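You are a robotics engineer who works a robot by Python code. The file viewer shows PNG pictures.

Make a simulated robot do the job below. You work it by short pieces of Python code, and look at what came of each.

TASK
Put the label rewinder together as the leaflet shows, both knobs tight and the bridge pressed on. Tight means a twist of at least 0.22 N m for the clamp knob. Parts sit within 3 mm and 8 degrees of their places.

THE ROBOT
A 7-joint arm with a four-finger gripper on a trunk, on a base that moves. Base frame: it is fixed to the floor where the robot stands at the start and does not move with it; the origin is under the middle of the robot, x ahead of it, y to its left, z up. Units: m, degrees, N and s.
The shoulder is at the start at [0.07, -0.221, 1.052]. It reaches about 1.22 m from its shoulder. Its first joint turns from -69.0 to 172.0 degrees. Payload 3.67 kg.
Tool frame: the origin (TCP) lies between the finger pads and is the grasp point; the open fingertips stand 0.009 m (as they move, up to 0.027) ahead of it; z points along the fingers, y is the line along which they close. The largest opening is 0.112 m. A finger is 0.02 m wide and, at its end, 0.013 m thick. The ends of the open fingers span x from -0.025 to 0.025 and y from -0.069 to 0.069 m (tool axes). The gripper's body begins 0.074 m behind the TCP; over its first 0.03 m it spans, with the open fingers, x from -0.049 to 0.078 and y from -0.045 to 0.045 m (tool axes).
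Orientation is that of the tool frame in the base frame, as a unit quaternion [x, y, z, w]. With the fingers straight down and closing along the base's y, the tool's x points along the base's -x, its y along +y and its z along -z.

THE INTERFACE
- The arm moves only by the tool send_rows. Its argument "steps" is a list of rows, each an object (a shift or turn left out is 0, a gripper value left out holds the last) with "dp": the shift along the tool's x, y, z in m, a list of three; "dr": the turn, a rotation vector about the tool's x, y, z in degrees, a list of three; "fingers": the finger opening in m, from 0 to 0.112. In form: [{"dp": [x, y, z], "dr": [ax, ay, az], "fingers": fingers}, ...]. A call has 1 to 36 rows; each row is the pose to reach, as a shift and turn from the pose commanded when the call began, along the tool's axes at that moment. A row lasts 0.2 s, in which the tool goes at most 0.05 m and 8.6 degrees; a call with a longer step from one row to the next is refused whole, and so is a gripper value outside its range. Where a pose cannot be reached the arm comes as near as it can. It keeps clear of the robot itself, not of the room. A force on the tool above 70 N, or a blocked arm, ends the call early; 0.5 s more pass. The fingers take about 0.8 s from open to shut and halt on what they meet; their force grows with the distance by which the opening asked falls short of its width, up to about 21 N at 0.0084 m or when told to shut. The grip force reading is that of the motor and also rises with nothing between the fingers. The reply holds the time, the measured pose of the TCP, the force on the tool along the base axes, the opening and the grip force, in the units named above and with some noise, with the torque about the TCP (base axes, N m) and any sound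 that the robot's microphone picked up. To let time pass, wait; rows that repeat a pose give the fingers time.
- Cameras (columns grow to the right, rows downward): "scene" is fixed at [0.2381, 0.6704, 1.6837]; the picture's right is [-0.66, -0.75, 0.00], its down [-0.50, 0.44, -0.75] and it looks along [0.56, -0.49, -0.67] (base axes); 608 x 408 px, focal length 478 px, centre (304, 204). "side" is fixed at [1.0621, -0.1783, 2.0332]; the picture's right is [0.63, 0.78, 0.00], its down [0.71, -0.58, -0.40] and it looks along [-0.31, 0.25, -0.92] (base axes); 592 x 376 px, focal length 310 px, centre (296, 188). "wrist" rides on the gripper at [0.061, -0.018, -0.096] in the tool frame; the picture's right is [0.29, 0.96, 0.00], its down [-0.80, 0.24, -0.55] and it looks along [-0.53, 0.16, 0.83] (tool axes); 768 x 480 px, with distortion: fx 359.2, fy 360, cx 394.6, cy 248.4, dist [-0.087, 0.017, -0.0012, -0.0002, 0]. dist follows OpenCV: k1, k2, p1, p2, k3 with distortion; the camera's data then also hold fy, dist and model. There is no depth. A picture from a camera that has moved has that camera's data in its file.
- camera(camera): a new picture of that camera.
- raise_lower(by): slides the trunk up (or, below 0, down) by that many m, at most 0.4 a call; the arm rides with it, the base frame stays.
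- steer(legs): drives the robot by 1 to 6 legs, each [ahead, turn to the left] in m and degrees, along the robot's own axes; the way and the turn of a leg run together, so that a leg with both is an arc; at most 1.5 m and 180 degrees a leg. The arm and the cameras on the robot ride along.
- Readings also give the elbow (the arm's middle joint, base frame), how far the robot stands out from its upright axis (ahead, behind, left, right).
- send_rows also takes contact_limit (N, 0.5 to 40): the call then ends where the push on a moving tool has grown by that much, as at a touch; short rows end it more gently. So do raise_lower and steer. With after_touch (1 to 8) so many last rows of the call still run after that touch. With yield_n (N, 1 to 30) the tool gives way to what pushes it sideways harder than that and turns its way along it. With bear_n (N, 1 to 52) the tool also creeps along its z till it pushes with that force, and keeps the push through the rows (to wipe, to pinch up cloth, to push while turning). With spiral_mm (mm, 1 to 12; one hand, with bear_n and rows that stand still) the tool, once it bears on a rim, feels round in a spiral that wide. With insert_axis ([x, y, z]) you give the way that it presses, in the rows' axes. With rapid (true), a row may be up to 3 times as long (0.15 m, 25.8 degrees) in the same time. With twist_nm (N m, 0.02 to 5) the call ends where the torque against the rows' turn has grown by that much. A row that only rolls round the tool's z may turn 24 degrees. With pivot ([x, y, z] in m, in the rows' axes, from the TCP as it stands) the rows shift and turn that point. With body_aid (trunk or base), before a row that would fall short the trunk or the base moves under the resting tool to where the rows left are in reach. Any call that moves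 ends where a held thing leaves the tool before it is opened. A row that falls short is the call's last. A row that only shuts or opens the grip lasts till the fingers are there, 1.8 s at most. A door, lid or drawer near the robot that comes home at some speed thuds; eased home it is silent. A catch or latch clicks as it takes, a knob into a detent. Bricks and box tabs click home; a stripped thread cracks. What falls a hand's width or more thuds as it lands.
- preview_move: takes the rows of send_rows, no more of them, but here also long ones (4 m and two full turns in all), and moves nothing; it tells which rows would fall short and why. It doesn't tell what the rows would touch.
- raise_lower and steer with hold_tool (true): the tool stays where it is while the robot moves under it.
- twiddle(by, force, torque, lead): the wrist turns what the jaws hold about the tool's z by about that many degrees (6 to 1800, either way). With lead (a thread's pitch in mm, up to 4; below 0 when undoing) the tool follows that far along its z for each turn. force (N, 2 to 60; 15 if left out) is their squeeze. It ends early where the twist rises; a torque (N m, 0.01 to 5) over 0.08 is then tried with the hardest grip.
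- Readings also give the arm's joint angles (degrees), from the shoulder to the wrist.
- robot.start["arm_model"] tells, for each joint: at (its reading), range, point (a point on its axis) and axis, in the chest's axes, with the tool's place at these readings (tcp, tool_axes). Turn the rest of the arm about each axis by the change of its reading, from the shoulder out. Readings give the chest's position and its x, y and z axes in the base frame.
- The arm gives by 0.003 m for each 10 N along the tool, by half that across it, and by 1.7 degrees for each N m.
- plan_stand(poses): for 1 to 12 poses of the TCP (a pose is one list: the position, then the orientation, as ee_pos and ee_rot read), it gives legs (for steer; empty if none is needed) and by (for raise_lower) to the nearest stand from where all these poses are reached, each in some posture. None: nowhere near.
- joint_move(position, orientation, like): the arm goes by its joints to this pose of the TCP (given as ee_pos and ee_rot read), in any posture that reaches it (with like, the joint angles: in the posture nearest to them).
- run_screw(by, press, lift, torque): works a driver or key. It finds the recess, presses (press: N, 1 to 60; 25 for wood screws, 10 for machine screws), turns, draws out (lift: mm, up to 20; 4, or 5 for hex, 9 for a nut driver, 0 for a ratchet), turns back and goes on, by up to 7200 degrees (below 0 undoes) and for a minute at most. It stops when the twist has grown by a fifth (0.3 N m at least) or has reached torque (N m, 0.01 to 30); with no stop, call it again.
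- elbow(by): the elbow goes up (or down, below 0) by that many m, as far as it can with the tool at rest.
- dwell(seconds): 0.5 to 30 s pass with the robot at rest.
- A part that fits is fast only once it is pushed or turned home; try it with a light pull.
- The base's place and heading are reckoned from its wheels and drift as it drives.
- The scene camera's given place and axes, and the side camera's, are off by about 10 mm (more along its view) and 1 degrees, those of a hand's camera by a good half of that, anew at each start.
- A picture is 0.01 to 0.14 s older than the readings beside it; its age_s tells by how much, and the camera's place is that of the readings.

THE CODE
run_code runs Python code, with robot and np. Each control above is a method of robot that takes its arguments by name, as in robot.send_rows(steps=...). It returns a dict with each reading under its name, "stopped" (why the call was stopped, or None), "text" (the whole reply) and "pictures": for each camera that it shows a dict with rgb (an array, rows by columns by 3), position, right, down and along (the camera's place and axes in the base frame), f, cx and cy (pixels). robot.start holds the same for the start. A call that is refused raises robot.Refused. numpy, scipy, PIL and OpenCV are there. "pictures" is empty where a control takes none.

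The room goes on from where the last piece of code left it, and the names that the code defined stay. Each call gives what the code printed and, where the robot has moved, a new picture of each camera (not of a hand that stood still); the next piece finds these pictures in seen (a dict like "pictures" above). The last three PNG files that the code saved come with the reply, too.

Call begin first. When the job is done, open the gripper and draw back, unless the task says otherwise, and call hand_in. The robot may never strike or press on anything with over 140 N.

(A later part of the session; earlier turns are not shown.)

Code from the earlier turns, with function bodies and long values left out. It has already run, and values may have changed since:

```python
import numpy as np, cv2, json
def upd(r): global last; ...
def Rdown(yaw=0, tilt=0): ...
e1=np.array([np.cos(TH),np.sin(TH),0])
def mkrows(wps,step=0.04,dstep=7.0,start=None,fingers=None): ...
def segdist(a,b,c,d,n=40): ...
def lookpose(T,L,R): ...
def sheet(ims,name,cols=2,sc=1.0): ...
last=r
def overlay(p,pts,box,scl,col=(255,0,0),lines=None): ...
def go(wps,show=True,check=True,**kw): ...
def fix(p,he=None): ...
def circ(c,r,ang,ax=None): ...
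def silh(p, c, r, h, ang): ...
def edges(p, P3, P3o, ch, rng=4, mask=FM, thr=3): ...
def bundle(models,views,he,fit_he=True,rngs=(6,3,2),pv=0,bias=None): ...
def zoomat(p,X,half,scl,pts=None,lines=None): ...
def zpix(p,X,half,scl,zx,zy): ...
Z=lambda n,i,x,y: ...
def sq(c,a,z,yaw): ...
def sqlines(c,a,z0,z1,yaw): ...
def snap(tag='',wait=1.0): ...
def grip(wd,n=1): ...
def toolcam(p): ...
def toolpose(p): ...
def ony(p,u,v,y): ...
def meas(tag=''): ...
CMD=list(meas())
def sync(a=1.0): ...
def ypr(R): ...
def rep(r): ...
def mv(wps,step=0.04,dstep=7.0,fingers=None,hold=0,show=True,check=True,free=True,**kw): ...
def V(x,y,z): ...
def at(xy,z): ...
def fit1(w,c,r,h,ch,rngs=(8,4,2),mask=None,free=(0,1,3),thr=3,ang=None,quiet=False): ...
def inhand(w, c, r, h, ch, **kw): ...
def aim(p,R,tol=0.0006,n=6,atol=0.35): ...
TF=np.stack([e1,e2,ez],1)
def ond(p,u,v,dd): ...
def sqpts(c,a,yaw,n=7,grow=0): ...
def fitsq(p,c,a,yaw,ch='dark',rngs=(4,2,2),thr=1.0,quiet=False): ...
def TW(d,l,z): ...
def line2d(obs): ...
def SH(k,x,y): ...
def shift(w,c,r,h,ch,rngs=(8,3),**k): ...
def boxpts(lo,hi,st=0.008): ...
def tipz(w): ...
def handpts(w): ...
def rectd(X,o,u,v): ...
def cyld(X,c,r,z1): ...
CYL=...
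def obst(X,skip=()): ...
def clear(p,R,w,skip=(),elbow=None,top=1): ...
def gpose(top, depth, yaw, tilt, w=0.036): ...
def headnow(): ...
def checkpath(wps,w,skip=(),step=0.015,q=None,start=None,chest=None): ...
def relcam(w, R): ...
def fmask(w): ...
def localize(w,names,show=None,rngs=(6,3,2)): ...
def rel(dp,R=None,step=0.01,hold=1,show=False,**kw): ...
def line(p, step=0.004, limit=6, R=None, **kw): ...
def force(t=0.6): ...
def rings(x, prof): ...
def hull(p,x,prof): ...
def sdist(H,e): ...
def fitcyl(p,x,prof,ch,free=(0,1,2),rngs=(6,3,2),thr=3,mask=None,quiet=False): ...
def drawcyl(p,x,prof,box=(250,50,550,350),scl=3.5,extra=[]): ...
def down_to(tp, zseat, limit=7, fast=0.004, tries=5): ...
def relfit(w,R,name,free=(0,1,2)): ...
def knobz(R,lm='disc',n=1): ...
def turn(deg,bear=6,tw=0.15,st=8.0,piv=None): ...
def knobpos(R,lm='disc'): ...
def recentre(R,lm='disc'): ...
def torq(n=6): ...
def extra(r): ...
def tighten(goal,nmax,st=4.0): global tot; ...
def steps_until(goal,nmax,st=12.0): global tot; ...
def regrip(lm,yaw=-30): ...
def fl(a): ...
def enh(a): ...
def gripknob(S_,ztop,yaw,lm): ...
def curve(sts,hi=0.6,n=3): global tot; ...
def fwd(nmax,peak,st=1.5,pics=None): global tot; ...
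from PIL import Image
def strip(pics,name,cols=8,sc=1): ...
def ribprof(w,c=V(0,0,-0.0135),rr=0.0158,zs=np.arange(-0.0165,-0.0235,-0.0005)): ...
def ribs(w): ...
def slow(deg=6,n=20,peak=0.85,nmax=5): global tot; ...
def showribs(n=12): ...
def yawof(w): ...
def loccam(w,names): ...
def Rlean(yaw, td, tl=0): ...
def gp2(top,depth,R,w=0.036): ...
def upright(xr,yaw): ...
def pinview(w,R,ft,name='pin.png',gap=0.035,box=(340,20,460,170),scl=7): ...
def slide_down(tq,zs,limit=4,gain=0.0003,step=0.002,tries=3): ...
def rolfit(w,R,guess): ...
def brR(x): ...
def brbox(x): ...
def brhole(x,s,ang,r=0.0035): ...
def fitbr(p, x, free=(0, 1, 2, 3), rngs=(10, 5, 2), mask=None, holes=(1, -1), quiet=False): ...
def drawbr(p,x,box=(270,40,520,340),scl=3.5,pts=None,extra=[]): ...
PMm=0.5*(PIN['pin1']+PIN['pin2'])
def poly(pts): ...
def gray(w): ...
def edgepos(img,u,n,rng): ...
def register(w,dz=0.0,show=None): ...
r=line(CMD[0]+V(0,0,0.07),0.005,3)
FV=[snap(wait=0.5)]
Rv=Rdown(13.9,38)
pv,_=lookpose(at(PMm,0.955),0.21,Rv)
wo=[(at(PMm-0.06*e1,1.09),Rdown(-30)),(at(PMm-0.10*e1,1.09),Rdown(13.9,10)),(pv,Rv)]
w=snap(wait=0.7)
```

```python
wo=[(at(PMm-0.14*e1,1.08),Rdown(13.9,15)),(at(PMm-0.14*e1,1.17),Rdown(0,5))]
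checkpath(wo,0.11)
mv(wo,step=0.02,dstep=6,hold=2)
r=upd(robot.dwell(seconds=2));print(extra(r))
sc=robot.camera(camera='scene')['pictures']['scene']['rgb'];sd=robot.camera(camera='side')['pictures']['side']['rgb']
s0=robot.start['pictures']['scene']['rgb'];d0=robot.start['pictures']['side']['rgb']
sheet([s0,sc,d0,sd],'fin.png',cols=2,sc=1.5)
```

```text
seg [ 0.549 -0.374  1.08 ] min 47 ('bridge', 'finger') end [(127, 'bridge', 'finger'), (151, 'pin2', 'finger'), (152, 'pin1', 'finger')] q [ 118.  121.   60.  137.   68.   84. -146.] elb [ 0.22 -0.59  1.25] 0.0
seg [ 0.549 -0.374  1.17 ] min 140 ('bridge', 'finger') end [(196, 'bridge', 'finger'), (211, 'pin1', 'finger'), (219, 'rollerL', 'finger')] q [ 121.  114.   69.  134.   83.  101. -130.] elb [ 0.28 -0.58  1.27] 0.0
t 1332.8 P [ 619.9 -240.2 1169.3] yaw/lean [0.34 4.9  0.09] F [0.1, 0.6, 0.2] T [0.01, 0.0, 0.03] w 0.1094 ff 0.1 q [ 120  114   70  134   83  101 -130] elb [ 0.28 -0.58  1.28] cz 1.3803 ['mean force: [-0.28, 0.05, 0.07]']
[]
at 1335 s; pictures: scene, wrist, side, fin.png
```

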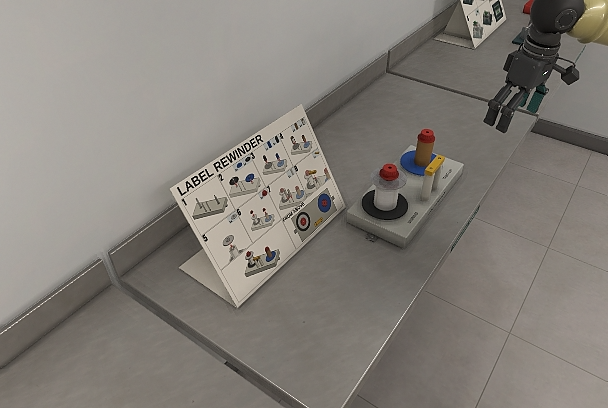

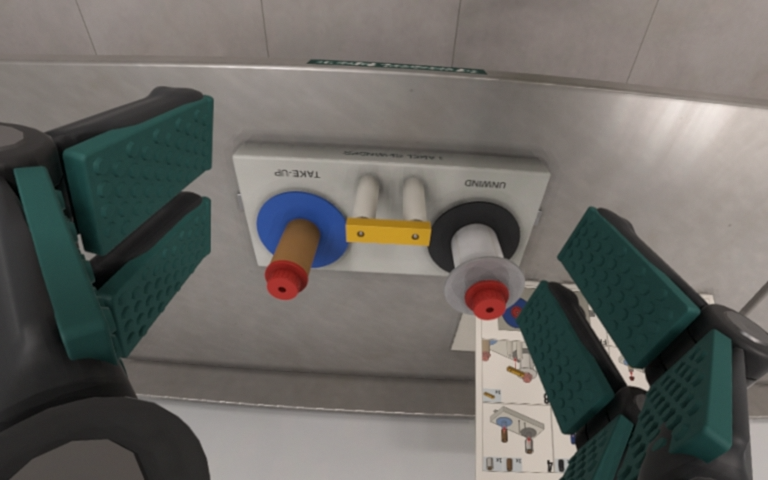

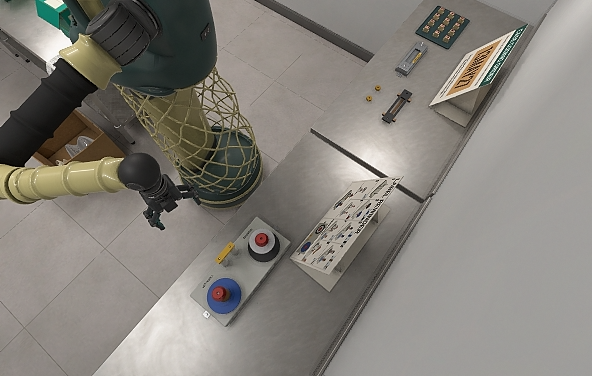

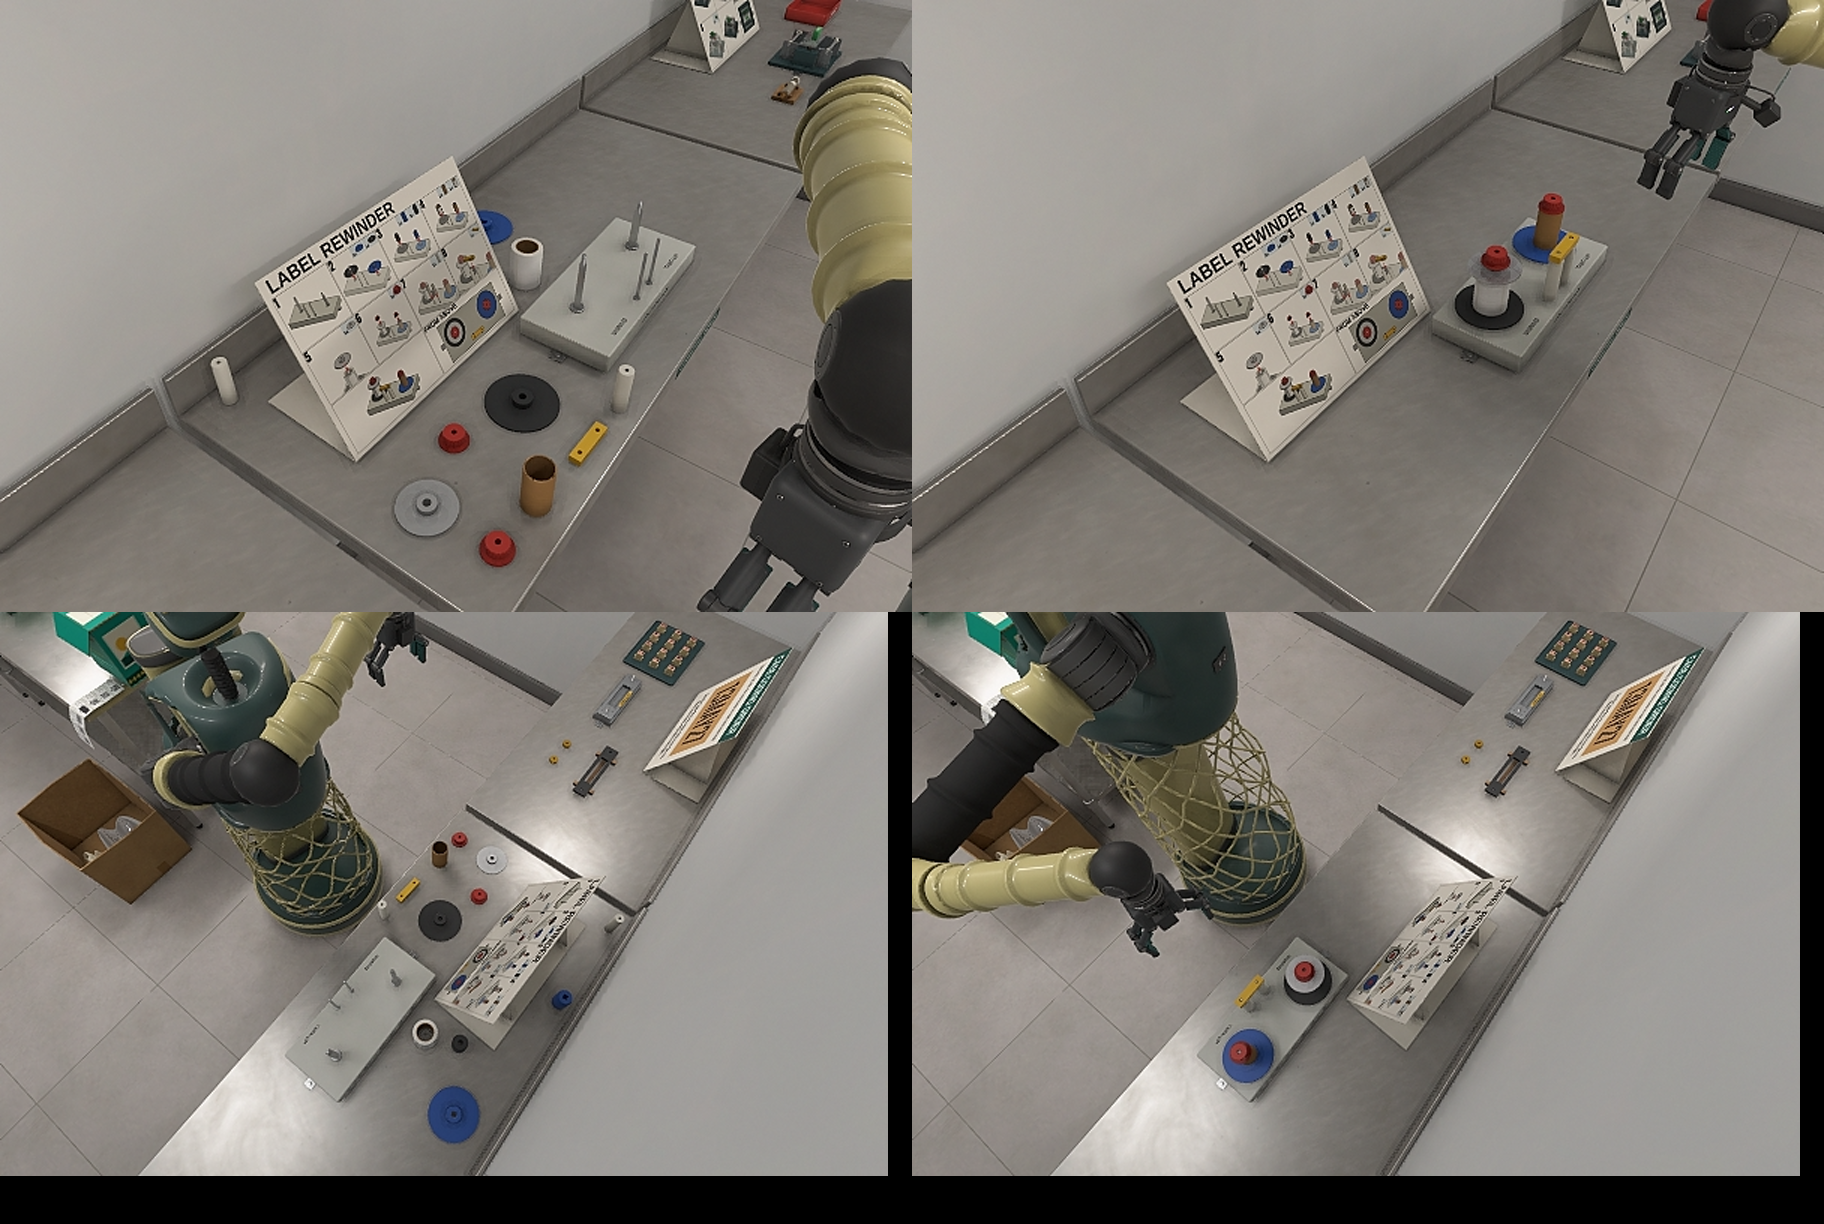

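Request:
hand_in()

```text
Handed in.
```

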